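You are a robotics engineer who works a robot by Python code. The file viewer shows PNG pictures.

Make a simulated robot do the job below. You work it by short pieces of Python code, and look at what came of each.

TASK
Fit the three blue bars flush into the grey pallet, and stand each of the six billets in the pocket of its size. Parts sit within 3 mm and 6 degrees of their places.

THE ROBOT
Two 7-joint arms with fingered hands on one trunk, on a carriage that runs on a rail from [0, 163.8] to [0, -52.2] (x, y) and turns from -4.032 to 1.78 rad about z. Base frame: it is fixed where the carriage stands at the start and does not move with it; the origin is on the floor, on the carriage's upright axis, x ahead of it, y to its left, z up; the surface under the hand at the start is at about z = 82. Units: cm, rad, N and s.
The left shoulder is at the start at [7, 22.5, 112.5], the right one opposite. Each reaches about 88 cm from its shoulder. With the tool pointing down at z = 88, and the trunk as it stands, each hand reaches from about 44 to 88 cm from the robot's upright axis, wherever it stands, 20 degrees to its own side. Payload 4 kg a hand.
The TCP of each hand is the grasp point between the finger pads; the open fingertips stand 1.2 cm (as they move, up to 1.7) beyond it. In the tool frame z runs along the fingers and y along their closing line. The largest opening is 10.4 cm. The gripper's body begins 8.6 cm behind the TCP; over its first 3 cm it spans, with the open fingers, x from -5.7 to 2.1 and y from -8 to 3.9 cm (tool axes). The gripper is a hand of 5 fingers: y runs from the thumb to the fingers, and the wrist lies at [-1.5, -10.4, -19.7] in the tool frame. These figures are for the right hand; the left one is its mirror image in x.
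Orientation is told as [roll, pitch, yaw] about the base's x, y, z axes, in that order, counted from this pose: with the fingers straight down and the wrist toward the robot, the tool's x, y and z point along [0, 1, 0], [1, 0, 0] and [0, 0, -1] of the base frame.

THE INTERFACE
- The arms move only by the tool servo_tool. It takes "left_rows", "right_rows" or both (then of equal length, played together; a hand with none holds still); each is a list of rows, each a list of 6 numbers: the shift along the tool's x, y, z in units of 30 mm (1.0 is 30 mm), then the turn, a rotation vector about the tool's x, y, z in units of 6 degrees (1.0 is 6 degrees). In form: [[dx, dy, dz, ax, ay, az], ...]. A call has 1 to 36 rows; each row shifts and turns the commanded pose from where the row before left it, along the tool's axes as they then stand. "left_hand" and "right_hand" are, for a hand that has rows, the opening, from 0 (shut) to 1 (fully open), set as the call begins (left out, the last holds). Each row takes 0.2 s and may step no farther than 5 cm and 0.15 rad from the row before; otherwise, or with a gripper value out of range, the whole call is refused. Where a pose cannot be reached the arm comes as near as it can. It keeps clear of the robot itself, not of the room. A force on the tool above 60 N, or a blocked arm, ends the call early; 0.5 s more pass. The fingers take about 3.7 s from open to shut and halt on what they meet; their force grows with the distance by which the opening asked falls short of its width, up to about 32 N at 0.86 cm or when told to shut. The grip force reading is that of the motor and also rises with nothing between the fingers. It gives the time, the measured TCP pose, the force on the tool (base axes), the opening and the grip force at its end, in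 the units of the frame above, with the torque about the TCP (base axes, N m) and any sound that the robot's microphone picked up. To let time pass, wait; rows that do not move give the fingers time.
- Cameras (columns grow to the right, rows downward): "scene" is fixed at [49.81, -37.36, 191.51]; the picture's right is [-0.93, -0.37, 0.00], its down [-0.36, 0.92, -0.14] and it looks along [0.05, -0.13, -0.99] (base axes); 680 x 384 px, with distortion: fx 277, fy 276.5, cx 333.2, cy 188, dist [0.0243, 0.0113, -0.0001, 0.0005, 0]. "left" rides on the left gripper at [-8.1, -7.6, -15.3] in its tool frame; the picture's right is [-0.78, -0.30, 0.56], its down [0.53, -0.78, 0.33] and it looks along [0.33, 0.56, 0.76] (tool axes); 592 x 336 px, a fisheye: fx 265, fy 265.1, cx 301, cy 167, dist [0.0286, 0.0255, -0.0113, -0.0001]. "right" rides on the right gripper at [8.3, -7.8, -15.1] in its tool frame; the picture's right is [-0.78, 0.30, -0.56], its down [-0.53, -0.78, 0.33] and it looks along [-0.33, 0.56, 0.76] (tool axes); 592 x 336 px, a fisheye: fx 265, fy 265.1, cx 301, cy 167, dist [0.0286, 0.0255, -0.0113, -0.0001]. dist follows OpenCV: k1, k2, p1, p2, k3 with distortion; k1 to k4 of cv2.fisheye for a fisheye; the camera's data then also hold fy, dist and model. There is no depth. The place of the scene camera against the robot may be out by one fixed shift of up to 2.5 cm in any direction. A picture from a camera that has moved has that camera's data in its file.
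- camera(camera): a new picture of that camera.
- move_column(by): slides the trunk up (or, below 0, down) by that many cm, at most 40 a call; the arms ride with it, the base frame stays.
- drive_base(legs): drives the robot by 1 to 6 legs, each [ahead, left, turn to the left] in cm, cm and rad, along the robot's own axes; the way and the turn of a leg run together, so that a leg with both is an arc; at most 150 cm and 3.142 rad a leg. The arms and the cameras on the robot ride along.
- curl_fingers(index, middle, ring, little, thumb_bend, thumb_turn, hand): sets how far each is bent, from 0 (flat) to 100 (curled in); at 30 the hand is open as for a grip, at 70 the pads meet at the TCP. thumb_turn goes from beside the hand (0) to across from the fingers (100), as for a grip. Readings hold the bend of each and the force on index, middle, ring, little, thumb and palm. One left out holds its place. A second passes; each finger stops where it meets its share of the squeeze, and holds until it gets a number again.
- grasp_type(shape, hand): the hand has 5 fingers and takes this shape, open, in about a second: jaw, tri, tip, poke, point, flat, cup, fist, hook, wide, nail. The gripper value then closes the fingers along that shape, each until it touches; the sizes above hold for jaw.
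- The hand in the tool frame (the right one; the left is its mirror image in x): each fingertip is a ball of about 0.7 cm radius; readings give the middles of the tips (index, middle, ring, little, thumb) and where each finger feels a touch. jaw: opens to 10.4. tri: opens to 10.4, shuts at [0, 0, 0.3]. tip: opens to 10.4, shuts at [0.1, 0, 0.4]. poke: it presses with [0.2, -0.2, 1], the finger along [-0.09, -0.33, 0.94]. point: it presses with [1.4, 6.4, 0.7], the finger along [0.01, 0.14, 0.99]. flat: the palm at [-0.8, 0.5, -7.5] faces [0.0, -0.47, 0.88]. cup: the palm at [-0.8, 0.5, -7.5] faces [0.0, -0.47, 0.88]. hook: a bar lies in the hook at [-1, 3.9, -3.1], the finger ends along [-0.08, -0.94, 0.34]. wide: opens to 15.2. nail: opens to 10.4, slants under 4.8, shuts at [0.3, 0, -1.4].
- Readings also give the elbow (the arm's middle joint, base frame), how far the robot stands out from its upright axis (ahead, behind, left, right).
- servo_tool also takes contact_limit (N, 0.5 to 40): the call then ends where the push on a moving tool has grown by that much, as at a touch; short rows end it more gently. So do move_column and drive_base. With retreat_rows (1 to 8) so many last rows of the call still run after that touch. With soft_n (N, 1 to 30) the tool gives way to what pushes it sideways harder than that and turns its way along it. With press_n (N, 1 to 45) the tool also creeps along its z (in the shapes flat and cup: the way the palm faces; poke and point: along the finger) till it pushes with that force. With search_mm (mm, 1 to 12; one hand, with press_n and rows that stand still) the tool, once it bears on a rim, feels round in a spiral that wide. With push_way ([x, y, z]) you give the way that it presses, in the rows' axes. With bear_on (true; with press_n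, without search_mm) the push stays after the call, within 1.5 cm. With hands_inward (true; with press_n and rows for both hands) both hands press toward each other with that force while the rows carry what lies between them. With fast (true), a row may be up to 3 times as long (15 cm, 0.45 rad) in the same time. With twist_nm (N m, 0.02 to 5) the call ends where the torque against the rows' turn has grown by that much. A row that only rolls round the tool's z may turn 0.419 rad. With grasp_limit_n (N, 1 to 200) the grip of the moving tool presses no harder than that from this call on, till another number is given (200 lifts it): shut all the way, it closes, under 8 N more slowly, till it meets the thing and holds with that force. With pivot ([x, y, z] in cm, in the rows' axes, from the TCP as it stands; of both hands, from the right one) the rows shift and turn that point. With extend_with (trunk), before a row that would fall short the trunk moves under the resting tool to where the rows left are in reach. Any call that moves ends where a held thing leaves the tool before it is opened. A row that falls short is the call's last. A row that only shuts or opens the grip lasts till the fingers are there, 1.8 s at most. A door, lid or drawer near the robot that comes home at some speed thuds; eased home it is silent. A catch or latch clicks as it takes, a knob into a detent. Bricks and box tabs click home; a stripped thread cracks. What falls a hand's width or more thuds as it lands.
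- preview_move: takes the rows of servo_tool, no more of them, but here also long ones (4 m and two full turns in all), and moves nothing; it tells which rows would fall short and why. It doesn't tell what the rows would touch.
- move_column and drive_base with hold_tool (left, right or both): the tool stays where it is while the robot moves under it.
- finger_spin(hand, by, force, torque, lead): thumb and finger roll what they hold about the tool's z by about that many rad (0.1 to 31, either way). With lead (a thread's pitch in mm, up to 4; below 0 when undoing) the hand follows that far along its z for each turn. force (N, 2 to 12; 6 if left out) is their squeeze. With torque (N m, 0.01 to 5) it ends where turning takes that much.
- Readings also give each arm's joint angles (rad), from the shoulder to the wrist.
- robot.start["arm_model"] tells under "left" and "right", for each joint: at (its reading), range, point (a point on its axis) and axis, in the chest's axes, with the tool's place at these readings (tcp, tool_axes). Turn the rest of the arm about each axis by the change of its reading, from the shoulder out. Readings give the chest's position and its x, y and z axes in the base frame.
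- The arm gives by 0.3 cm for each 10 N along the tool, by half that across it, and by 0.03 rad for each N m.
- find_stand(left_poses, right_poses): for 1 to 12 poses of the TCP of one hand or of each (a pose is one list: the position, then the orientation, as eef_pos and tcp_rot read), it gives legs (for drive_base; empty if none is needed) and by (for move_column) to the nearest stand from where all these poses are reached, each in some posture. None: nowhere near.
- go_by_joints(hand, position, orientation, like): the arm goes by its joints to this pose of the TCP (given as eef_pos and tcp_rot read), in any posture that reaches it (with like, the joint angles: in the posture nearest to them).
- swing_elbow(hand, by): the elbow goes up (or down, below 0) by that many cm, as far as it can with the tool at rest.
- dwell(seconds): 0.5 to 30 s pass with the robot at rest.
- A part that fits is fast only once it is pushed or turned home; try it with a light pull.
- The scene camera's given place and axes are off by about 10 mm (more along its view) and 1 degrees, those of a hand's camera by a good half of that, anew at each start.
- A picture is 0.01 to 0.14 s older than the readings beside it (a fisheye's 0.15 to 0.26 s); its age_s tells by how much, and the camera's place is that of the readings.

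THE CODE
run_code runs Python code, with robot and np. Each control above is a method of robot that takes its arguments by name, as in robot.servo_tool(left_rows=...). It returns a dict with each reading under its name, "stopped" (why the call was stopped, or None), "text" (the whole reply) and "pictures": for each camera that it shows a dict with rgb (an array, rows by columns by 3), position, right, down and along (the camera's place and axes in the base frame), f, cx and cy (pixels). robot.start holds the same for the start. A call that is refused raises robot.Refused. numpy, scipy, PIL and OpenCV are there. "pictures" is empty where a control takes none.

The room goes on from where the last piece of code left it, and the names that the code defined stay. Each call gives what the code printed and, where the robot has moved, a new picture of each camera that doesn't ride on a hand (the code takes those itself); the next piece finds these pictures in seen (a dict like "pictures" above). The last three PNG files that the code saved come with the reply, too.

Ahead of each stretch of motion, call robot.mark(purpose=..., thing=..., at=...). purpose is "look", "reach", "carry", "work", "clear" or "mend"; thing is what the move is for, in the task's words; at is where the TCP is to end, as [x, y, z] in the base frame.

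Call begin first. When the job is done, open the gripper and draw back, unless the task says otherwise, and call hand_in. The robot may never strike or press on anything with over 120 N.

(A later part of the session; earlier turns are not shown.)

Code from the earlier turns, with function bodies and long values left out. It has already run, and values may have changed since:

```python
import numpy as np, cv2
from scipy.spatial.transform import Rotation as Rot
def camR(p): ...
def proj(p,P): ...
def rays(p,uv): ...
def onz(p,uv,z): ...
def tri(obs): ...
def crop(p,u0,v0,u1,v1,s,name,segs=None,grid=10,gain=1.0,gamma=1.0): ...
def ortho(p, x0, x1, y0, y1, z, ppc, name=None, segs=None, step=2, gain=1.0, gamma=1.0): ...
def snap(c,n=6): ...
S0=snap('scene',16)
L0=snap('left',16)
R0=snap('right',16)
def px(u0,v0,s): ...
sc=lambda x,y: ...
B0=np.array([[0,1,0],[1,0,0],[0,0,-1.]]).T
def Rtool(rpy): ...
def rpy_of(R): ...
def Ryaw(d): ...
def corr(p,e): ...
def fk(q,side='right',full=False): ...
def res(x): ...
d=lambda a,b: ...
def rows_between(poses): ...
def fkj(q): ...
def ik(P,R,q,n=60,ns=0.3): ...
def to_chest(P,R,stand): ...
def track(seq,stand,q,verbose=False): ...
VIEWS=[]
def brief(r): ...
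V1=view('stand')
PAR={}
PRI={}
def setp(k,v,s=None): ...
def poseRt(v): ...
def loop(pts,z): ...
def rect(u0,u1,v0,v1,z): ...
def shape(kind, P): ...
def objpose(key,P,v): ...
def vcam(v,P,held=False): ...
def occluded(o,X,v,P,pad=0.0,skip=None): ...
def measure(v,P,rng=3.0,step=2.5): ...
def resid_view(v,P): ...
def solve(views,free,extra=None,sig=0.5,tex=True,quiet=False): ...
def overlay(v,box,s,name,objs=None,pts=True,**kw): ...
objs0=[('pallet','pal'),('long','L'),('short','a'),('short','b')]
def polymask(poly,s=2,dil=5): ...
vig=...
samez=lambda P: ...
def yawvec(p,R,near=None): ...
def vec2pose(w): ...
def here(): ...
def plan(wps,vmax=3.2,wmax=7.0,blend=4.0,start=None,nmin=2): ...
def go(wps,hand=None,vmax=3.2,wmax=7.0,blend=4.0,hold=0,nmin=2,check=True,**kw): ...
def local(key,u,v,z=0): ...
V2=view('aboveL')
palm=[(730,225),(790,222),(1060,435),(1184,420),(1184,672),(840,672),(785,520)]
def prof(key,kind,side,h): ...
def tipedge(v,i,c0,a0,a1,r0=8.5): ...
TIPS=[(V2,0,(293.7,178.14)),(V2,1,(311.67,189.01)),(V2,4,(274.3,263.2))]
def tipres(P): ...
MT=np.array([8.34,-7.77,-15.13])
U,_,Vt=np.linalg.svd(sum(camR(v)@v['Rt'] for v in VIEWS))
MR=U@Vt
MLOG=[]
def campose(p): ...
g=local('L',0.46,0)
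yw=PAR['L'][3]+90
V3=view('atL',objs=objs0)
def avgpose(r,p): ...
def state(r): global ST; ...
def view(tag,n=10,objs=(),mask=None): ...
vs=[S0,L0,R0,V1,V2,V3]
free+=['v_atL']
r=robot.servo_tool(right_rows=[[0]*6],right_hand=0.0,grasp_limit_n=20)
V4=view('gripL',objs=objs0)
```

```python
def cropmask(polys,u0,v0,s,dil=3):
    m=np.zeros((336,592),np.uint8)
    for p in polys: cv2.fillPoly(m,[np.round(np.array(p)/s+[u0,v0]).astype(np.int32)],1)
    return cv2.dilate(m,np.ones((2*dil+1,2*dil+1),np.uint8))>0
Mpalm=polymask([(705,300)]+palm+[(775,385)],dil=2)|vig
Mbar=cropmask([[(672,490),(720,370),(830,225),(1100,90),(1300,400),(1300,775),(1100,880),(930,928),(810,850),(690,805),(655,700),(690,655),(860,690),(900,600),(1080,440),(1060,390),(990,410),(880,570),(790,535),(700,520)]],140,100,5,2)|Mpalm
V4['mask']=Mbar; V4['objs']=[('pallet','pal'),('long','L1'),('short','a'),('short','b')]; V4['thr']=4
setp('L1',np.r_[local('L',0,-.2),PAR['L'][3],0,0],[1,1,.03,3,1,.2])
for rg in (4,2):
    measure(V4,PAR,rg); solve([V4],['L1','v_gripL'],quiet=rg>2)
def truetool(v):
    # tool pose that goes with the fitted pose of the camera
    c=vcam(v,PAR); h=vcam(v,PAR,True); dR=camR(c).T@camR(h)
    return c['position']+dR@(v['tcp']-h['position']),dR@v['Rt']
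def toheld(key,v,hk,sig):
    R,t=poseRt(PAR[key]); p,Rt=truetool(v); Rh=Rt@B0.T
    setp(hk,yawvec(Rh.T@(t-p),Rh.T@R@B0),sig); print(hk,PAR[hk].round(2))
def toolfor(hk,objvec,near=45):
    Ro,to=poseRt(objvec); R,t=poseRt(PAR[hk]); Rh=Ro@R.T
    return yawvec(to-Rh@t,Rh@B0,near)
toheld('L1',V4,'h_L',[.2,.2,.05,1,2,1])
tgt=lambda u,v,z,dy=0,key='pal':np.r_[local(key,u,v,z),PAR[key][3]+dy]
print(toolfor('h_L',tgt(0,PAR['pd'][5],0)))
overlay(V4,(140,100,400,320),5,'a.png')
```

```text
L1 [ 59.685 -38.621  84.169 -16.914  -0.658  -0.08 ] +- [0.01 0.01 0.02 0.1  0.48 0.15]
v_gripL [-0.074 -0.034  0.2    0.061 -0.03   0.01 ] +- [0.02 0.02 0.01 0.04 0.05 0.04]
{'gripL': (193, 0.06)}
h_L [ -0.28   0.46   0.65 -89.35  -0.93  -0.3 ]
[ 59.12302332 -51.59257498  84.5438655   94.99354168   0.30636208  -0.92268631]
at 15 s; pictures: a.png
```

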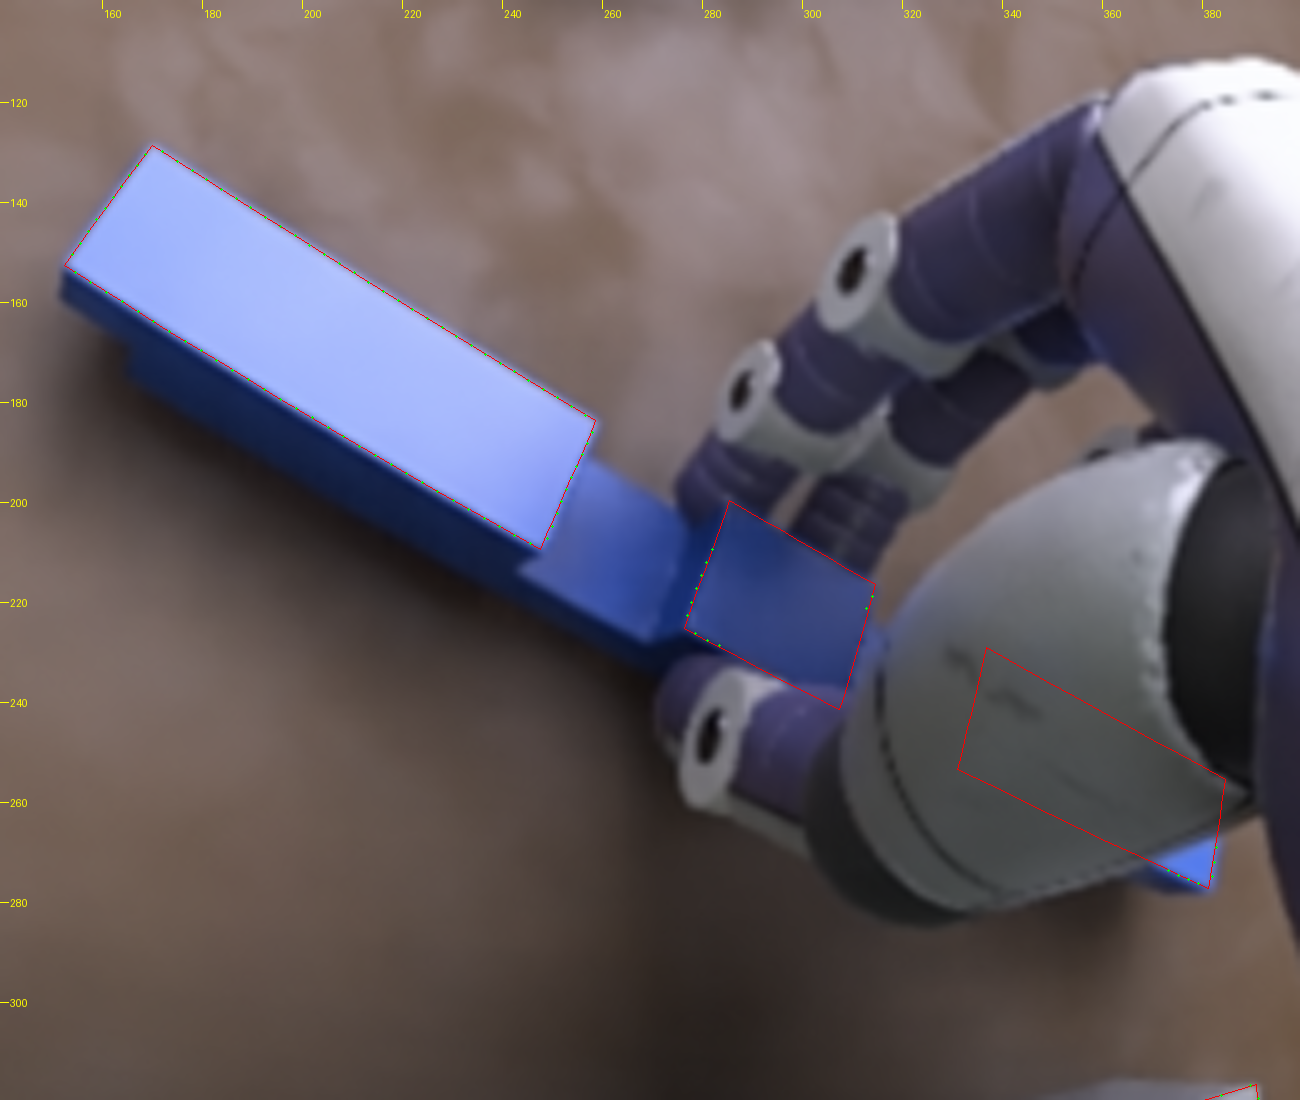

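```python
for box in [(235,40,350,95),(330,300,400,336),(100,10,230,100)]:
    a=V3['rgb'][box[1]:box[3],box[0]:box[2]].mean(2).astype(np.float32); b=V4['rgb'][box[1]:box[3],box[0]:box[2]].mean(2).astype(np.float32)
    print(cv2.findTransformECC(a,b,np.eye(2,3,dtype=np.float32),cv2.MOTION_TRANSLATION))
print(V3['position'],V4['position'],V3['sd'],V4['sd'],V2['sd'],V1['sd'],V3['age_s'])
print(vcam(V3,PAR)['position'],vcam(V4,PAR)['position'])
print(camR(V3),camR(V4))
print(ST['text'])
```

```text
(0.994953787072496, array([[ 1.       ,  0.       ,  1.394722 ],
       [ 0.       ,  1.       , -1.8163644]], dtype=float32))
(0.9938098967812169, array([[ 1.        ,  0.        ,  2.3086226 ],
       [ 0.        ,  1.        , -0.02356092]], dtype=float32))
(0.968411056382568, array([[ 1.       ,  0.       ,  0.7505273],
       [ 0.       ,  1.       , -2.1760585]], dtype=float32))
[ 49.92 -43.55  98.88] [ 49.91899803 -43.58044091  98.82164847] 2.2531893 4.404509 5.130428 5.50935 0.187
[ 51.06298785 -43.23652811  99.15532111] [ 51.06310946 -43.24483263  98.92282239]
[[ 0.83105691  0.04537804  0.55433316]
 [ 0.27480573 -0.90001438 -0.33831336]
 [ 0.48355581  0.43349159 -0.76043331]] [[ 0.83066075  0.04570133  0.55490009]
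 [ 0.27473459 -0.90049071 -0.33710143]
 [ 0.4842764   0.43246718 -0.76055803]]
time_s: 14.8
left_eef_pos: [57.12, -7.08, 127.89]
left_tcp_rot: [0.0, -0.001, 0.546]
left_contact_force: [0.3, 0.4, 0.4]
left_mean force: [0.06, 0.01, -0.03]
left_ft_torque: [0.0, 0.02, 0.01]
left_opening: 10.37
left_grasp_force: 0.0
left_shape: jaw
left_bend: [30.0, 30.0, 30.0, 30.0, 30.0, 97.0]
left_finger forces: [0.0, 0.1, 0.0, 0.1, 0.0, 0.0]
left_fingertips: [[-0.59, 5.78, 0.3], [1.03, 5.89, 0.34], [2.89, 5.97, -0.03], [4.28, 5.67, -1.86], [0.05, -5.95, 0.19]]
left_joint angles: [1.948, 0.021, -1.436, 1.152, -1.868, 1.576, -2.032]
left_elbow: [21.8, 5.57, 138.13]
right_eef_pos: [60.2, -38.66, 83.65]
right_tcp_rot: [0.002, -0.003, 1.264]
right_contact_force: [0.3, -0.6, -0.2]
right_mean force: [0.06, 0.3, 0.34]
right_ft_torque: [-0.02, 0.01, -0.03]
right_opening: 1.27
right_grasp_force: 19.4
right_shape: tri
right_bend: [65.0, 65.0, 98.0, 100.0, 63.0, 100.0]
right_finger forces: [11.2, 8.7, 0.0, 0.1, 19.7, 0.0]
right_fingertips: [[1.02, 1.27, 0.32], [-0.94, 1.28, 0.4], [-2.49, -0.75, -5.93], [-3.56, -0.74, -6.49], [0.03, -1.59, 0.24]]
right_touch: [[1.02, 0.74, 0.4], [-0.9, 0.94, 0.4], -, -, [0.03, -1.17, 0.25]]
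right_joint angles: [0.014, 0.77, 0.007, 1.702, 1.176, -1.164, -0.691]
right_elbow: [31.98, -67.01, 101.29]
right joints allow a turn about the tool's z of: [3.316, -2.793]
trunk travel left (down, up): [-75.0, 19.0]
robot x, y, heading: [0.03, -31.89, 0.548]
stands out: [124.0, 32.5, 193.0, 53.1]
chest position: [-0.08, -32.48, 125.53]
chest axes: [[0.8547, 0.5192, 0.0], [-0.5192, 0.8547, 0.0], [0.0, 0.0, 1.0]]
at 15 s; pictures: none, as the robot has not moved
```

```python
setp('v_atL',np.zeros(6),[.3]*3+[.15]*3); setp('v_aboveL',np.zeros(6),[.15]*3+[.2]*3)
vs=[S0,L0,R0,V1,V2,V3,V4]; free+=['v_gripL','L1']; PRI['L1']=(np.r_[PAR['L1'][:4],0,0],np.array([1,1,1,3,.3,.1]))
ex=lambda P:samez(P)+tipres(P)+[(P['L1'][2]-P['L'][2])/.01]
solve(vs,free,ex)
toheld('L1',V4,'h_L',[.2,.2,.04,1,2,1])
w=toolfor('h_L',tgt(0,PAR['pd'][5],2.5)); print(w); h=here()
robot.mark(purpose='carry',thing='long blue bar',at=[float(w[0]),float(w[1]),float(w[2]-2.5)])
r=go([h+[0,0,6,0,0,0],w+[0,0,2.7,0,0,0],w],vmax=2.2,blend=2.5,hold=2)
V5=view('hoverL',objs=[('pallet','pal'),('long','h_L'),('short','a'),('short','b')],mask=Mbar); V5['thr']=4
overlay(V5,(0,0,592,336),2,'a.png')
```

```text
ES [ 0.283 -0.946  2.12  -0.209  0.101  0.39 ] +- [1.01 1.01 0.26 0.54 0.54 0.25]
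ER [ 1.085  0.024  0.501  0.489 -0.199  0.817] +- [0.06 0.07 0.16 0.14 0.1  0.17]
EL [-0.166  0.147  1.224  0.103 -0.486  0.453] +- [0.2  0.22 0.27 0.23 0.33 0.23]
pd [16.952  9.313  1.765  2.116  1.184  1.013 -1.835  2.814] +- [0.05 0.03 0.01 0.04 0.02 0.04 0.02 0.03]
bd [ 1.939 18.974 11.334  2.126 -1.844  2.81 ] +- [0.01 0.06 0.04 0.01 0.02 0.02]
bias [ 0.006 -0.015] +- [0.03 0.03]
pal [ 58.759 -52.936  85.362   5.583] +- [0.12 0.07 0.18 0.21]
L [ 59.744 -38.512  84.326 -17.569] +- [0.1  0.07 0.18 0.22]
a [  59.898  -23.568   84.328 -143.875] +- [0.1  0.09 0.18 0.22]
b [  41.721  -46.339   84.322 -101.644] +- [0.09 0.07 0.18 0.23]
v_start [ 0.025 -0.008  0.028  0.007  0.087  0.019] +- [0.05 0.05 0.05 0.07 0.07 0.06]
v_stand [ 0.009  0.02  -0.031  0.004 -0.038  0.017] +- [0.05 0.05 0.04 0.06 0.07 0.06]
v_L0 [-0.002  0.002  0.018  0.001 -0.007  0.007] +- [0.06 0.06 0.06 0.06 0.06 0.06]
v_aboveL [ 0.037  0.045 -0.22  -0.119 -0.046 -0.087] +- [0.06 0.05 0.04 0.08 0.11 0.08]
v_atL [ 0.097 -0.081 -0.112 -0.009 -0.033  0.005] +- [0.06 0.05 0.05 0.07 0.1  0.07]
v_gripL [-0.016 -0.03   0.035  0.033 -0.019  0.002] +- [0.04 0.04 0.05 0.06 0.06 0.05]
L1 [ 59.67  -38.69   84.325 -16.936  -0.159  -0.034] +- [0.1  0.07 0.18 0.23 0.27 0.09]
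{'S0': (151, 0.08), 'L0': (167, 0.11), 'start': (309, 0.06), 'stand': (421, 0.07), 'aboveL': (262, 0.06), 'atL': (198, 0.05), 'gripL': (193, 0.06)}
h_L [ -0.26   0.45   0.65 -89.36  -0.41  -0.23]
[ 59.08723864 -51.62179809  87.20926223  94.94452315   0.23389892  -0.40551258]
t 17.9 stop None pos [59.2, -51.7, 87.36] rot [ 0.17 -0.46 94.77] F [0.2, -0.6, -1.8] T [0.01, -0.04, 0.01] open 1.2 gf 19.9
   q [-0.155, 0.946, 0.279, 1.56, 1.58, -1.452, -1.297] ff [10.8, 8.3, 0.1, 0.1, 19.1, 0.0] tips [[0.88, 1.22, 0.43], [-0.94, 1.28, 0.4], [-2.46, -0.48, -6.55], [-3.66, -0.65, -6.96], [0.03, -1.59, 0.24]]
    left_mean force [0.14, 0.63, -0.14]
    right_mean force [-0.13, -0.4, -1.94]
    right_touch [[0.95, 0.76, 0.37], [-0.85, 0.95, 0.38], None, None, [0.01, -1.09, 0.24]]
    right joints allow a turn about the tool's z of [5.585, -2.094]
   rows 14 err [ 0.13 -0.08  0.13 -0.17 -0.04 -0.05]
at 18 s; pictures: scene, a.png
```

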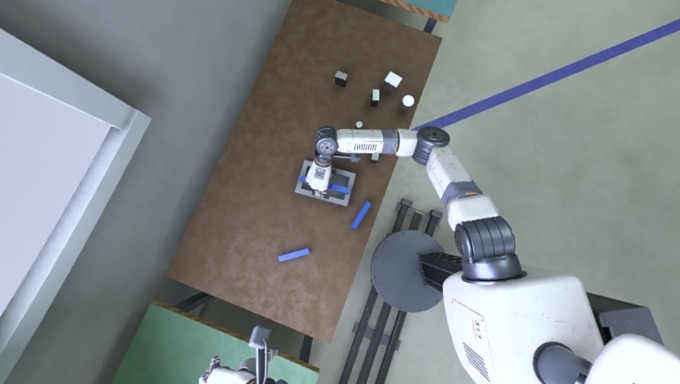

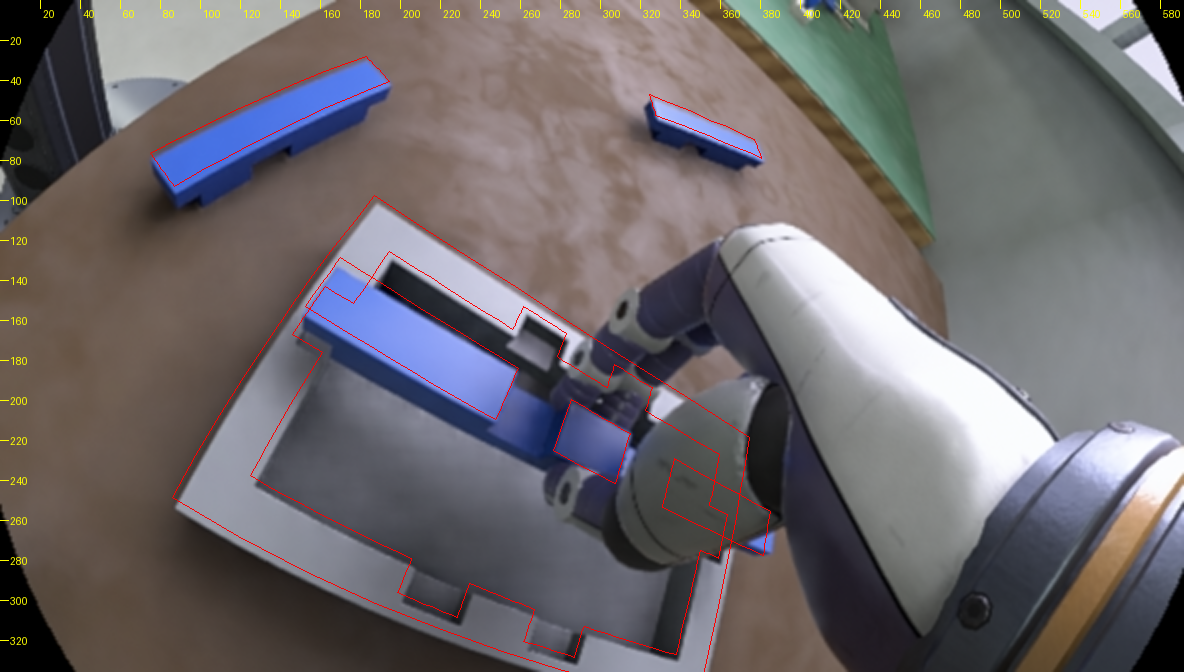

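```python
V5['objs']=[('pallet','pal'),('long','h_L'),('short','a'),('short','b')]
setp('h_L',PAR['h_L'],[.2,.2,.06,3,2,3]); setp('v_hoverL',np.zeros(6),[.3]*3+[.3]*3)
for rg in (6,4,2):
    measure(V5,PAR,rg); solve([V5],['h_L','v_hoverL'],quiet=rg>2)
PRI['v_hoverL']=(np.zeros(6),np.array([.05]*3+[.07]*3))
vs+=[V5]; free+=['h_L','v_hoverL']; solve(vs,free,ex)
def rel(hk,v,key='pal'):
    p,Rt=truetool(v); Rh=Rt@B0.T; R,t=poseRt(PAR[hk]); Rp,tp=poseRt(PAR[key])
    return yawvec(Rp.T@(Rh@t+p-tp),Rp.T@Rh@R@B0)
print('rel',rel('h_L',V5).round(2))
overlay(V5,(80,90,400,336),4,'a.png')
```

```text
h_L [ -0.283   0.444   0.657 -88.762  -1.626  -2.27 ] +- [0.03 0.02 0.05 0.14 0.76 0.31]
v_hoverL [-0.102 -0.285  0.053  0.04  -0.031 -0.103] +- [0.01 0.01 0.01 0.03 0.04 0.03]
{'hoverL': (478, 0.09)}
ES [ 0.218 -0.965  2.009 -0.183  0.034  0.164] +- [1.01 1.01 0.25 0.54 0.54 0.21]
ER [ 1.117  0.048  0.648  0.631 -0.26   0.616] +- [0.05 0.05 0.09 0.1  0.08 0.14]
EL [-0.187  0.175  1.292 -0.026 -0.599  0.259] +- [0.2  0.21 0.26 0.22 0.32 0.21]
pd [17.003  9.351  1.765  2.131  1.195  1.003 -1.834  2.818] +- [0.04 0.02 0.01 0.02 0.01 0.02 0.01 0.01]
bd [ 1.942 19.013 11.358  2.134 -1.846  2.815] +- [0.01 0.05 0.03 0.01 0.01 0.02]
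bias [ 0.014 -0.013] +- [0.03 0.03]
pal [ 58.981 -52.939  85.197   5.797] +- [0.07 0.05 0.09 0.16]
L [ 59.898 -38.471  84.169 -17.32 ] +- [0.06 0.05 0.09 0.17]
a [  59.988  -23.496   84.172 -143.629] +- [0.08 0.07 0.09 0.18]
b [  41.872  -46.391   84.165 -101.369] +- [0.05 0.06 0.09 0.18]
v_start [ 0.038 -0.02   0.022  0.016  0.1    0.035] +- [0.05 0.05 0.05 0.06 0.07 0.06]
v_stand [ 0.059  0.005 -0.034  0.02   0.003  0.03 ] +- [0.05 0.05 0.04 0.06 0.06 0.06]
v_L0 [-0.002  0.003  0.019 -0.    -0.009  0.004] +- [0.06 0.06 0.06 0.06 0.06 0.06]
v_aboveL [ 0.06   0.099 -0.215 -0.138 -0.043 -0.085] +- [0.06 0.05 0.04 0.07 0.1  0.08]
v_atL [ 0.12  -0.017 -0.095 -0.024 -0.036  0.017] +- [0.05 0.04 0.04 0.06 0.09 0.06]
v_gripL [-0.001  0.028  0.051  0.004 -0.008  0.004] +- [0.04 0.04 0.04 0.05 0.06 0.05]
L1 [ 59.821 -38.648  84.168 -16.688  -0.166  -0.04 ] +- [0.06 0.05 0.09 0.19 0.27 0.09]
h_L [ -0.209   0.405   0.623 -88.356  -2.586  -1.874] +- [0.05 0.05 0.06 0.27 0.99 0.44]
v_hoverL [-0.039 -0.085  0.022  0.048 -0.032 -0.03 ] +- [0.04 0.04 0.03 0.05 0.05 0.05]
{'S0': (151, 0.08), 'L0': (167, 0.1), 'start': (309, 0.06), 'stand': (421, 0.07), 'aboveL': (262, 0.06), 'atL': (198, 0.05), 'gripL': (193, 0.07), 'hoverL': (478, 0.08)}
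rel [-0.13  1.08  2.75  0.68 -2.12 -1.67]
at 18 s; pictures: a.png
```

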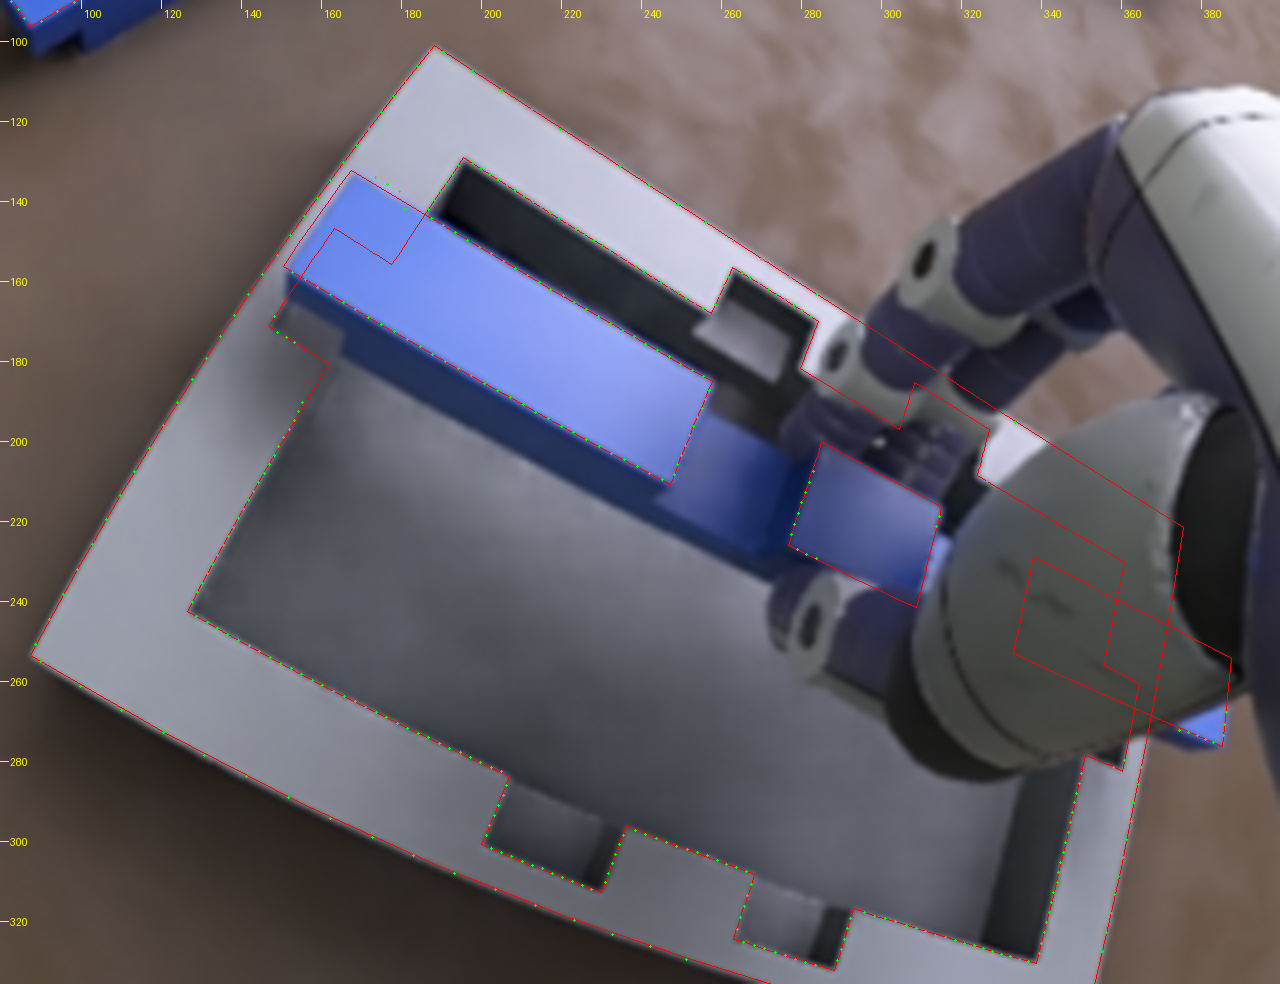

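```python
_shape0=shape
setp('tg',[1.15,1.0,2.0],[.1,.03,.03])
def shape(kind,P):
    E,Bx=_shape0(kind,P)
    if kind in('long','short'):
        bw,Ll,Ls,nw,n1,n2=P['bd']; vL=P['pd'][5]; e,h2,h=P['tg']; a=(Ll if kind=='long' else Ls)/2
        if kind=='short': Q=[(-a,0),(-a,-h2),(-a+e,-h2),(-a+e,-h),(vL-nw/2,-h),(vL-nw/2,-h2),(vL+nw/2,-h2),(vL+nw/2,-h),(a-e,-h),(a-e,-h2),(a,-h2),(a,0)]; Bx=[(-a,a,-bw/2,bw/2,-h2,0),(-a+e,vL-nw/2,-bw/2,bw/2,-h,0),(vL+nw/2,a-e,-bw/2,bw/2,-h,0)]
        else: Q=[(-a,0),(-a,-h2),(-a+e,-h2),(-a+e,-h),(a-e,-h),(a-e,-h2),(a,-h2),(a,0)]; Bx[0]=(-a+e,a-e,-bw/2,bw/2,-h,-h2)
        for s in(-1,1):
            E+=[((p[0],s*bw/2,p[1]),(q[0],s*bw/2,q[1]),'o') for p,q in zip(Q[:-1],Q[1:])]
            E.append(((s*a,-bw/2,-h2),(s*a,bw/2,-h2),'o'))
    return E,Bx
for v in (V2,V3,V4,V5): v['sides']=True; v['abs']=True; v['thr']=3
free+=['tg']
for rg in (2.5,1.75):
    for v in (V2,V3,V4,V5): measure(v,PAR,rg if v is V5 else 1.75)
    solve(vs,free,ex,quiet=rg>2)
print('rel',rel('h_L',V5).round(2))
overlay(V5,(80,90,400,336),4,'a.png')
```

```text
ES [ 0.204 -0.933  1.943 -0.159  0.055  0.182] +- [1.01 1.01 0.25 0.54 0.54 0.21]
ER [ 1.126  0.033  0.594  0.623 -0.247  0.617] +- [0.05 0.05 0.07 0.1  0.08 0.13]
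EL [-0.178  0.158  1.246 -0.029 -0.603  0.262] +- [0.19 0.21 0.26 0.22 0.32 0.21]
pd [16.995  9.343  1.777  2.121  1.195  1.001 -1.835  2.822] +- [0.04 0.02 0.01 0.01 0.01 0.02 0.01 0.01]
bd [ 1.953 19.018 11.37   2.123 -1.851  2.825] +- [0.01 0.05 0.03 0.01 0.01 0.02]
bias [-0.045 -0.02 ] +- [0.02 0.03]
pal [ 58.96  -52.952  85.251   5.788] +- [0.06 0.05 0.07 0.16]
L [ 59.878 -38.484  84.227 -17.309] +- [0.06 0.05 0.07 0.17]
a [  59.971  -23.518   84.231 -143.657] +- [0.08 0.06 0.07 0.17]
b [  41.85   -46.397   84.222 -101.415] +- [0.05 0.06 0.07 0.17]
v_start [ 0.041 -0.015  0.025  0.006  0.11   0.043] +- [0.05 0.05 0.05 0.06 0.07 0.06]
v_stand [ 0.061  0.006 -0.039  0.008  0.006  0.028] +- [0.05 0.05 0.04 0.06 0.06 0.05]
v_L0 [-0.002  0.002  0.018 -0.    -0.009  0.004] +- [0.06 0.06 0.06 0.06 0.06 0.06]
v_aboveL [ 0.067  0.092 -0.214 -0.153 -0.072 -0.101] +- [0.05 0.05 0.04 0.07 0.1  0.07]
v_atL [ 0.105 -0.015 -0.089 -0.017  0.006  0.004] +- [0.05 0.04 0.04 0.06 0.09 0.06]
v_gripL [-0.001  0.035  0.061  0.021  0.    -0.001] +- [0.04 0.04 0.04 0.05 0.06 0.05]
L1 [ 59.81  -38.664  84.229 -16.668  -0.298  -0.042] +- [0.06 0.05 0.07 0.18 0.26 0.09]
h_L [ -0.194   0.392   0.611 -88.477  -1.907  -2.185] +- [0.05 0.05 0.05 0.19 0.31 0.21]
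v_hoverL [-0.036 -0.095  0.019  0.047 -0.047 -0.025] +- [0.04 0.04 0.03 0.05 0.05 0.05]
tg [1.078 0.964 1.994] +- [0.02 0.01 0.01]
{'S0': (151, 0.08), 'L0': (167, 0.12), 'start': (309, 0.06), 'stand': (421, 0.06), 'aboveL': (327, 0.07), 'atL': (272, 0.08), 'gripL': (275, 0.09), 'hoverL': (583, 0.08)}
rel [-0.1   1.11  2.69  0.57 -1.45 -1.97]
at 18 s; pictures: a.png
```

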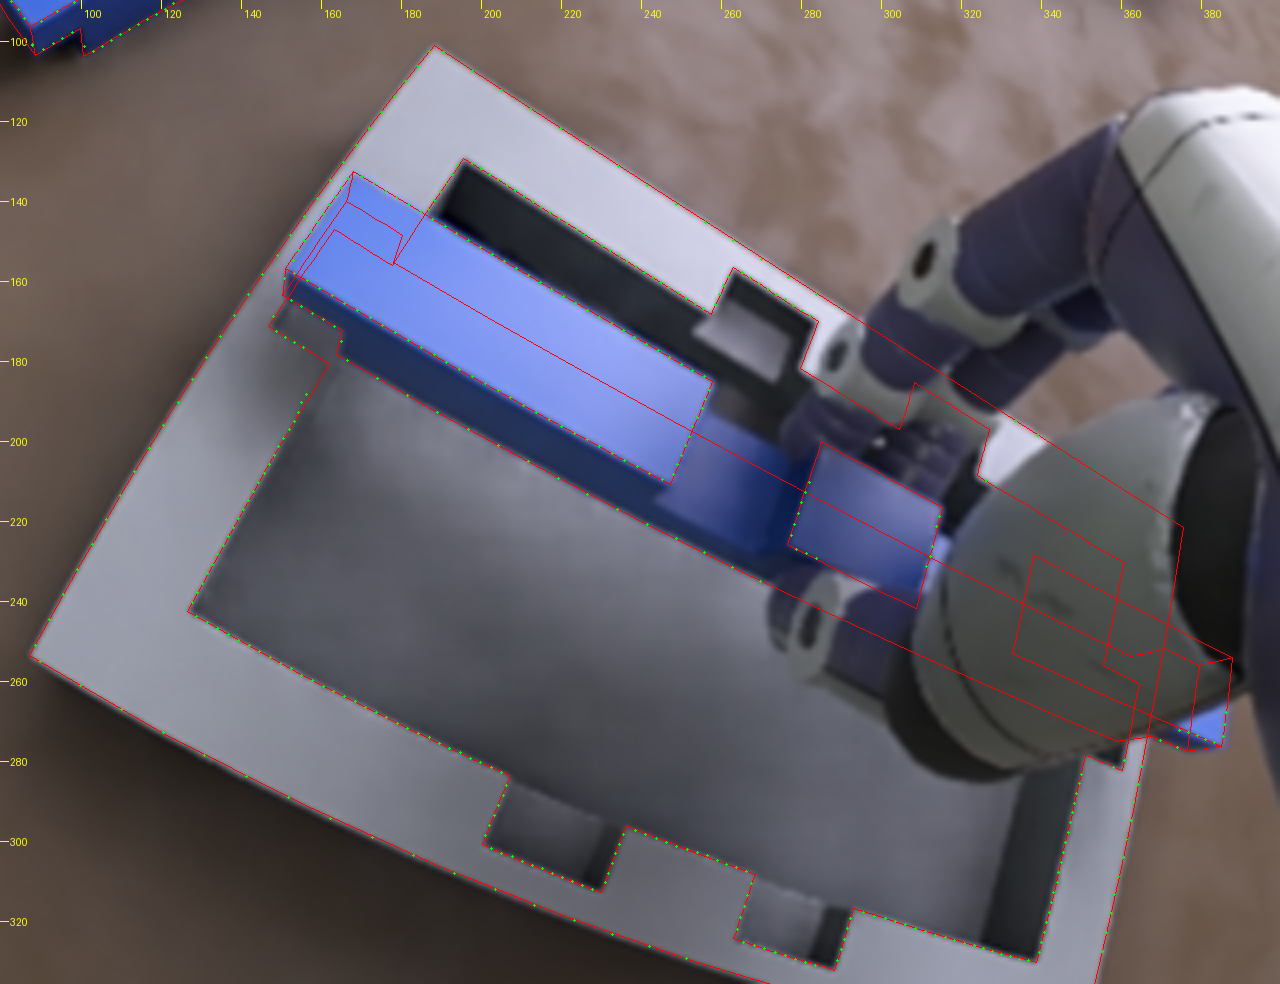

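```python
def go(wps,hand=None,vmax=3.2,wmax=7.0,blend=4.0,hold=0,nmin=2,check=True,start=None,**kw):
    rows,tr=plan(wps,vmax,wmax,blend,nmin=nmin,start=start); rows+=[[0.]*6]*hold
    assert len(rows)<=36,len(rows)
    if check:
        pv=robot.preview_move(right_rows=rows)
        if 'every row is in reach' not in pv['text']: print(pv['text']); raise RuntimeError('not in reach')
    if hand is not None: kw['right_hand']=float(hand)
    r=robot.servo_tool(right_rows=rows,**kw); brief(r); print('   rows',len(rows),'err',(yawvec(*state(r),near=tr[-1][3])-tr[-1]).round(2)); return r
def brief(r):
    state(r)
    print('t',r['time_s'],'stop',r['stopped'],'pos',r['right_eef_pos'],'rot',np.degrees(r['right_tcp_rot']).round(2),'F',r['right_contact_force'],'T',r['right_ft_torque'],'open',r['right_opening'],'gf',r['right_grasp_force'])
    print('   q',r['right_joint angles'],'ff',r['right_finger forces'],'tips',[r['right_fingertips'][i] for i in (0,1,4)])
    for k in r:
        if k not in robot.start and k!='pictures' and not k.startswith('left'): print('   ',k,r[k])
def tv(v): return yawvec(*truetool(v),near=45)
def check(tag,objs,mask,hk,sig=(.06,.06,.04,1.5,1.5,1.5),rgs=(4,2.5,1.75),box=(80,90,400,336),s=4,occ=(),key='pal'):
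    v=view(tag,objs=objs,mask=mask); v['sides']=True; v['abs']=True; v['thr']=3; v['occ']=list(occ)
    setp(hk,PAR[hk],sig); setp('v_'+tag,np.zeros(6),[.2]*3+[.15]*3)
    for rg in rgs: measure(v,PAR,rg); solve([v],[hk,'v_'+tag],quiet=rg>rgs[-1])
    v['held']=PAR[hk].copy()
    print('rel',rel(hk,v,key).round(2)); overlay(v,box,s,'a.png'); return v
w=toolfor('h_L',tgt(0,1.0,2.2)); print(w-tv(V5))
r=go([w],start=tv(V5),nmin=3,hold=2)
oL=[('pallet','pal'),('long','h_L'),('short','a'),('short','b')]
V6=check('rimL',oL,Mbar,'h_L')
```

```text
[ 0.08896    -0.08730964 -0.49863948 -0.57518741  2.00451246 -1.39308106]
t 19.0 stop None pos [59.38, -51.76, 86.74] rot [ 2.35 -1.55 94.54] F [-0.3, -1.0, -2.2] T [0.0, -0.02, 0.03] open 1.19 gf 20.1
   q [-0.119, 0.944, 0.251, 1.508, 1.6, -1.475, -1.306] ff [11.6, 7.7, 0.1, 0.0, 19.4, 0.0] tips [[0.88, 1.13, 0.39], [-0.94, 1.28, 0.4], [0.03, -1.59, 0.24]]
    right_mean force [0.12, -0.04, -1.23]
    right_touch [[0.89, 0.87, 0.41], [-1.0, 0.91, 0.44], None, None, [-0.09, -1.07, 0.26]]
    right joints allow a turn about the tool's z of [5.411, -2.094]
   rows 5 err [ 0.17 -0.03 -0.07  0.28  0.04  0.3 ]
h_L [ -0.193   0.368   0.606 -88.612  -2.05   -1.5  ] +- [0.01 0.01 0.02 0.09 0.29 0.17]
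v_rimL [-0.008 -0.099 -0.044  0.021 -0.003  0.076] +- [0.01 0.01 0.01 0.02 0.03 0.03]
{'rimL': (596, 0.09)}
rel [ 0.11  1.01  2.19  0.12 -0.41  0.79]
at 19 s; pictures: scene, a.png
```

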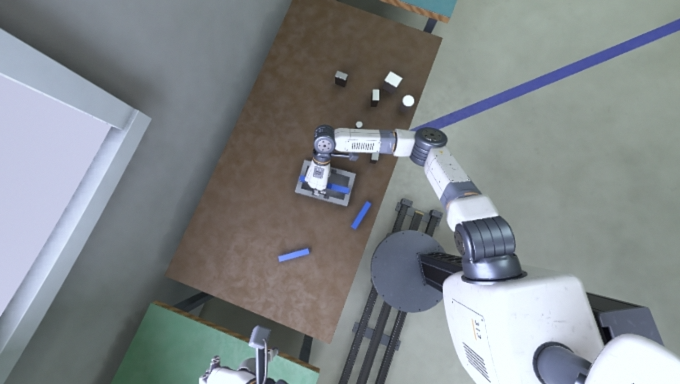

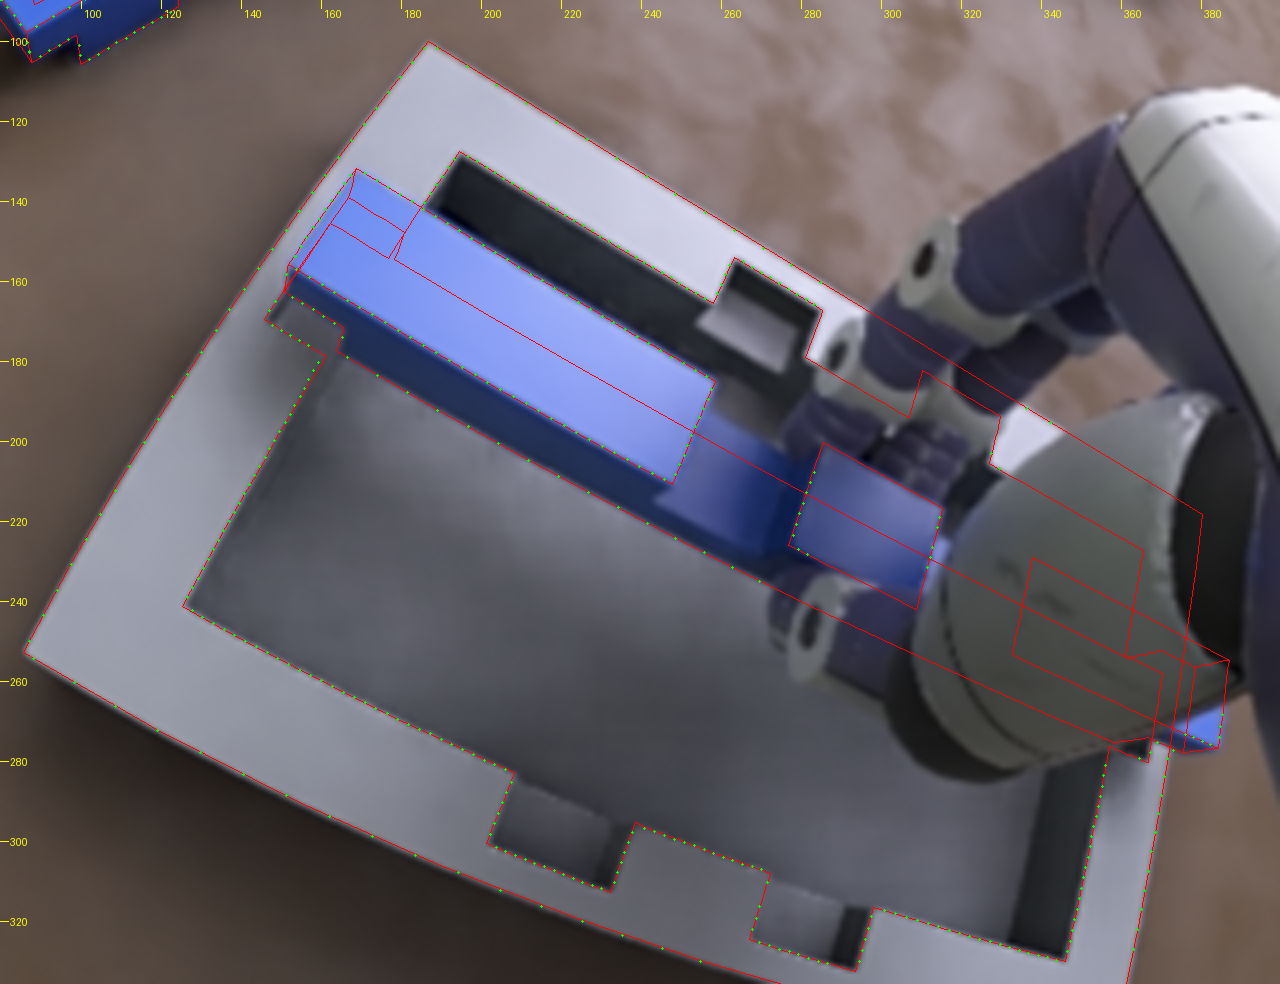

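```python
w1=toolfor('h_L',tgt(0,1.0,2.1)); w=toolfor('h_L',tgt(0,1.0,1.2)); print(w-tv(V6))
r=go([w1,w],start=tv(V6),vmax=.4,blend=.1,hold=2,contact_limit=4)
V7=check('inL',oL,Mbar,'h_L')
```

```text
[-0.10102143 -0.01202319 -0.98734531 -0.10455328 -0.77985877 -0.42638597]
t 20.8 stop None pos [59.18, -51.7, 85.74] rot [ 1.6  -1.66 94.02] F [-0.1, -0.1, -1.2] T [-0.01, -0.03, 0.01] open 1.19 gf 19.5
   q [-0.136, 0.925, 0.257, 1.51, 1.588, -1.449, -1.319] ff [11.6, 7.9, 0.0, 0.1, 19.5, 0.1] tips [[0.88, 1.13, 0.39], [-0.94, 1.28, 0.4], [0.03, -1.59, 0.24]]
    right_mean force [0.43, -0.09, -2.05]
    right_touch [[0.91, 0.75, 0.42], [-0.99, 0.93, 0.42], None, None, [0.07, -1.15, 0.27]]
    right joints allow a turn about the tool's z of [5.411, -2.094]
   rows 8 err [ 0.01  0.05 -0.05 -0.42  0.    0.3 ]
h_L [ -0.189   0.356   0.59  -88.6    -2.314  -1.443] +- [0.01 0.01 0.02 0.09 0.43 0.18]
v_inL [-0.041 -0.086 -0.001  0.099  0.004  0.017] +- [0.01 0.01 0.01 0.02 0.03 0.02]
{'inL': (581, 0.09)}
rel [-0.06  1.14  1.16 -0.36 -0.48  0.1 ]
at 21 s; pictures: scene, a.png
```

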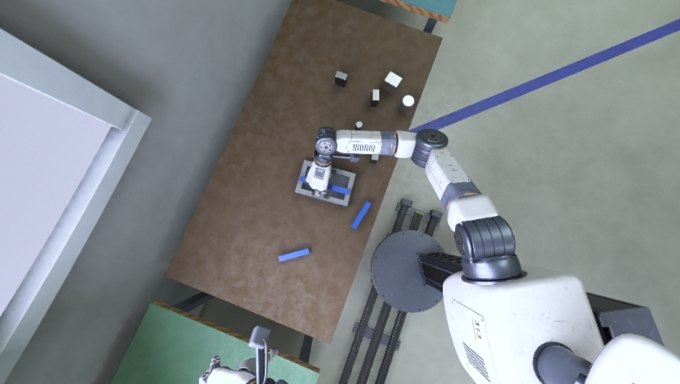

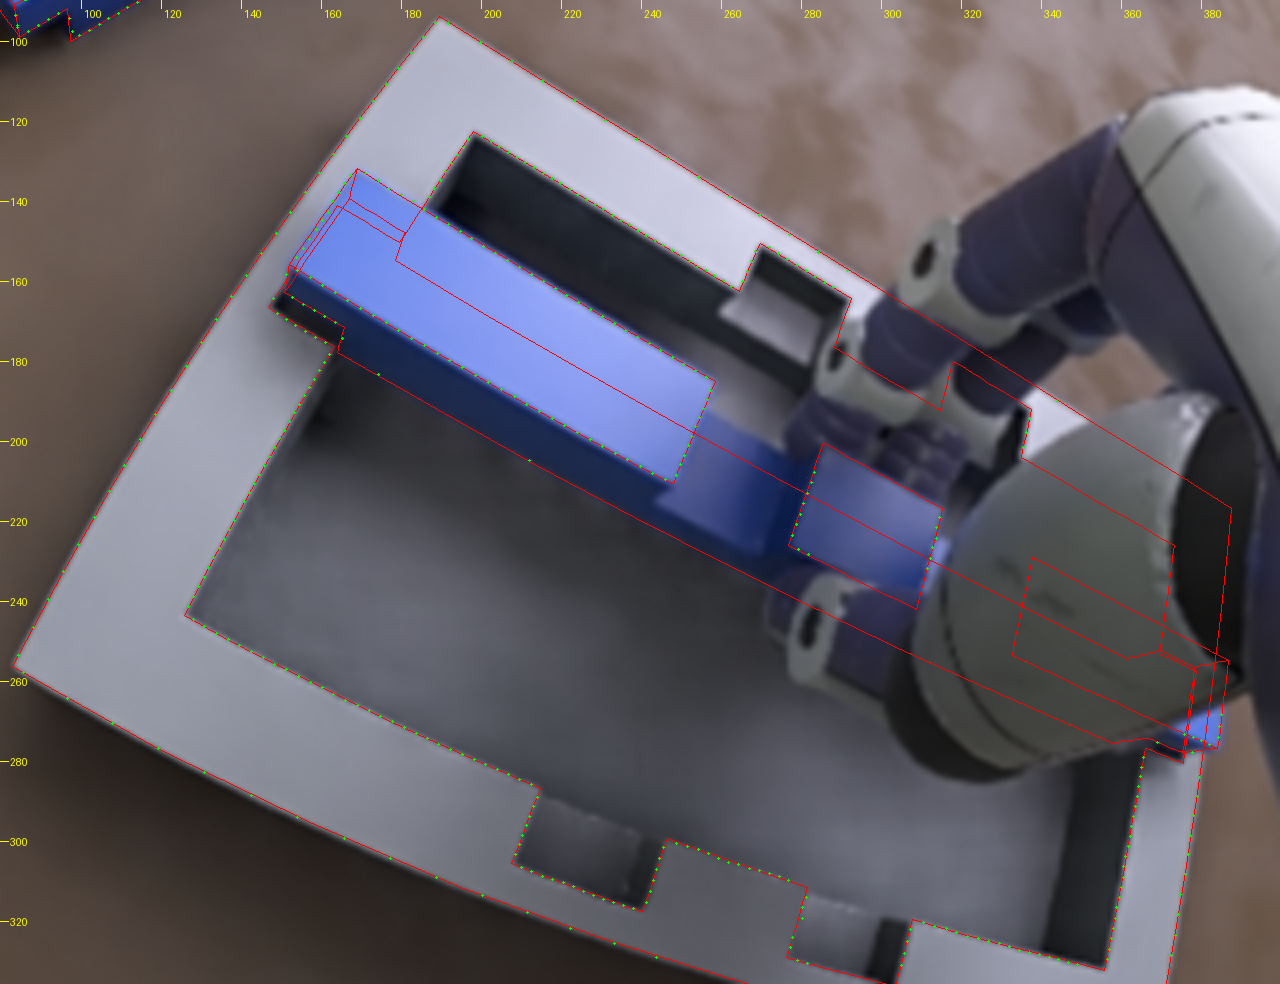

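```python
s=tv(V7); w1=toolfor('h_L',tgt(-.01,1.02,1.1,-.05)); w1[4:]=s[4:]; w=w1-[0,0,.45,0,0,0]; print(w-s)
r=go([w1,w],start=s,vmax=.25,blend=.05,hold=2,contact_limit=4)
V8=check('inL2',oL,Mbar,'h_L')
```

```text
[ 0.06056679 -0.10385329 -0.50677907  0.32077652  0.          0.        ]
t 22.4 stop stopped in row 5 (right hand): the force on the tool changed by as much as was asked; the commanded pose now lies on the row's line, as far along as the tool got pos [59.12, -51.88, 85.58] rot [ 1.66 -2.18 94.54] F [-0.2, -0.2, 1.3] T [0.02, 0.0, -0.02] open 1.21 gf 19.9
   q [-0.129, 0.923, 0.253, 1.491, 1.595, -1.456, -1.342] ff [12.7, 8.4, 0.0, 0.0, 21.1, 0.1] tips [[0.97, 1.2, 0.31], [-0.94, 1.28, 0.4], [0.03, -1.59, 0.24]]
    right_touch [[0.87, 0.75, 0.46], [-0.89, 0.88, 0.37], None, None, [0.0, -1.24, 0.28]]
    right joints allow a turn about the tool's z of [5.585, -2.094]
    stopped in row 5 (right hand) the force on the tool changed by as much as was asked; the commanded pose now lies on the row's line, as far along as the tool got
   rows 7 err [ 0.06 -0.15  0.25  0.16  0.07 -0.42]
h_L [ -0.218   0.386   0.616 -86.733  -2.183  -1.357] +- [0.01 0.01 0.02 0.11 0.51 0.23]
v_inL2 [ 0.038 -0.113 -0.014  0.067 -0.013  0.034] +- [0.01 0.01 0.01 0.02 0.03 0.02]
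{'inL2': (584, 0.09)}
rel [-0.04  0.94  1.01  2.    0.19  0.21]
at 22 s; pictures: scene, a.png
```

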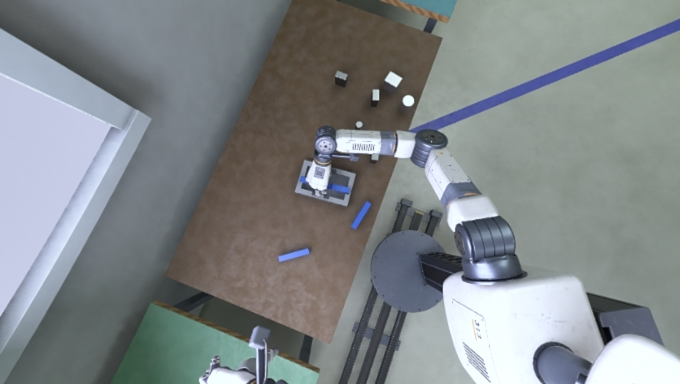

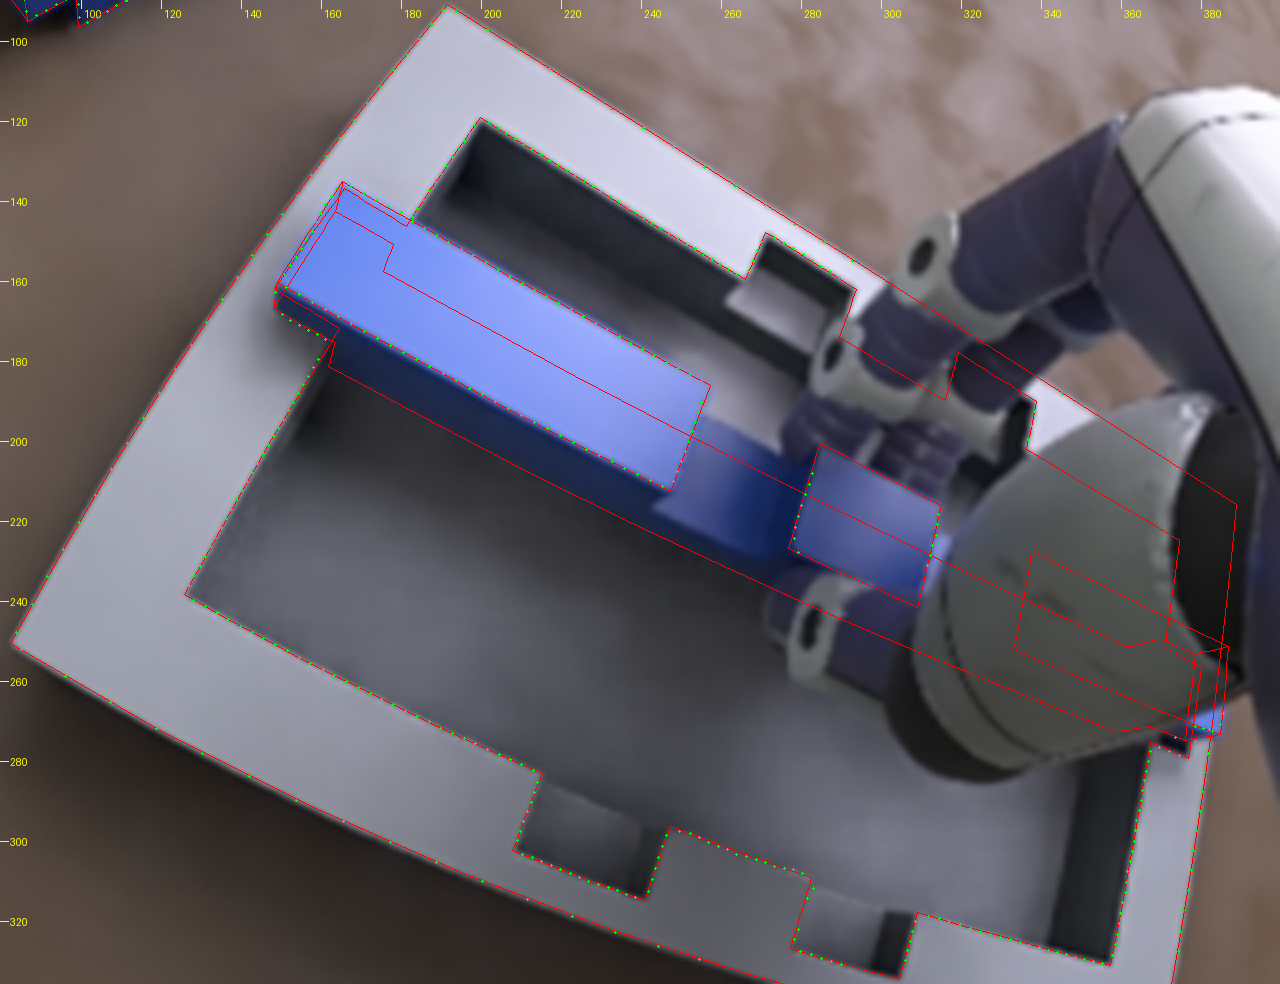

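```python
s=tv(V8); w=toolfor('h_L',tgt(-.03,0.98,1.16,0.6)); w[4:]=s[4:]; w1=s+[0,0,.15,0,0,0]; print(w-s)
robot.mark(purpose='mend',thing='long blue bar',at=[float(x) for x in w[:3]])
r=go([w1,w],start=s,vmax=.25,wmax=1.5,blend=.05,hold=2)
V9=check('inL3',oL,Mbar,'h_L')
```

```text
[ 0.0101153   0.03372833  0.15376462 -1.39686677  0.          0.        ]
t 23.6 stop None pos [59.1, -51.91, 85.62] rot [ 1.66 -2.18 93.28] F [0.7, -0.5, -1.9] T [-0.02, 0.0, -0.04] open 1.2 gf 20.3
   q [-0.143, 0.92, 0.265, 1.503, 1.592, -1.445, -1.321] ff [12.2, 8.3, 0.0, 0.0, 20.8, 0.0] tips [[0.97, 1.2, 0.31], [-0.94, 1.28, 0.4], [0.03, -1.59, 0.24]]
    right_mean force [0.76, 0.2, -1.66]
    right_touch [[0.87, 0.77, 0.39], [-0.87, 0.9, 0.44], None, None, [0.01, -1.18, 0.28]]
    right joints allow a turn about the tool's z of [5.411, -2.094]
   rows 6 err [ 0.02 -0.13 -0.14  0.14 -0.09  0.05]
h_L [ -0.232   0.386   0.618 -86.462  -2.236  -1.144] +- [0.01 0.01 0.02 0.11 0.52 0.22]
v_inL3 [ 0.016 -0.064  0.002  0.043 -0.072  0.028] +- [0.01 0.01 0.01 0.02 0.03 0.02]
{'inL3': (575, 0.08)}
rel [-0.07  0.89  1.05  1.05  0.1   0.4 ]
at 24 s; pictures: scene, a.png
```

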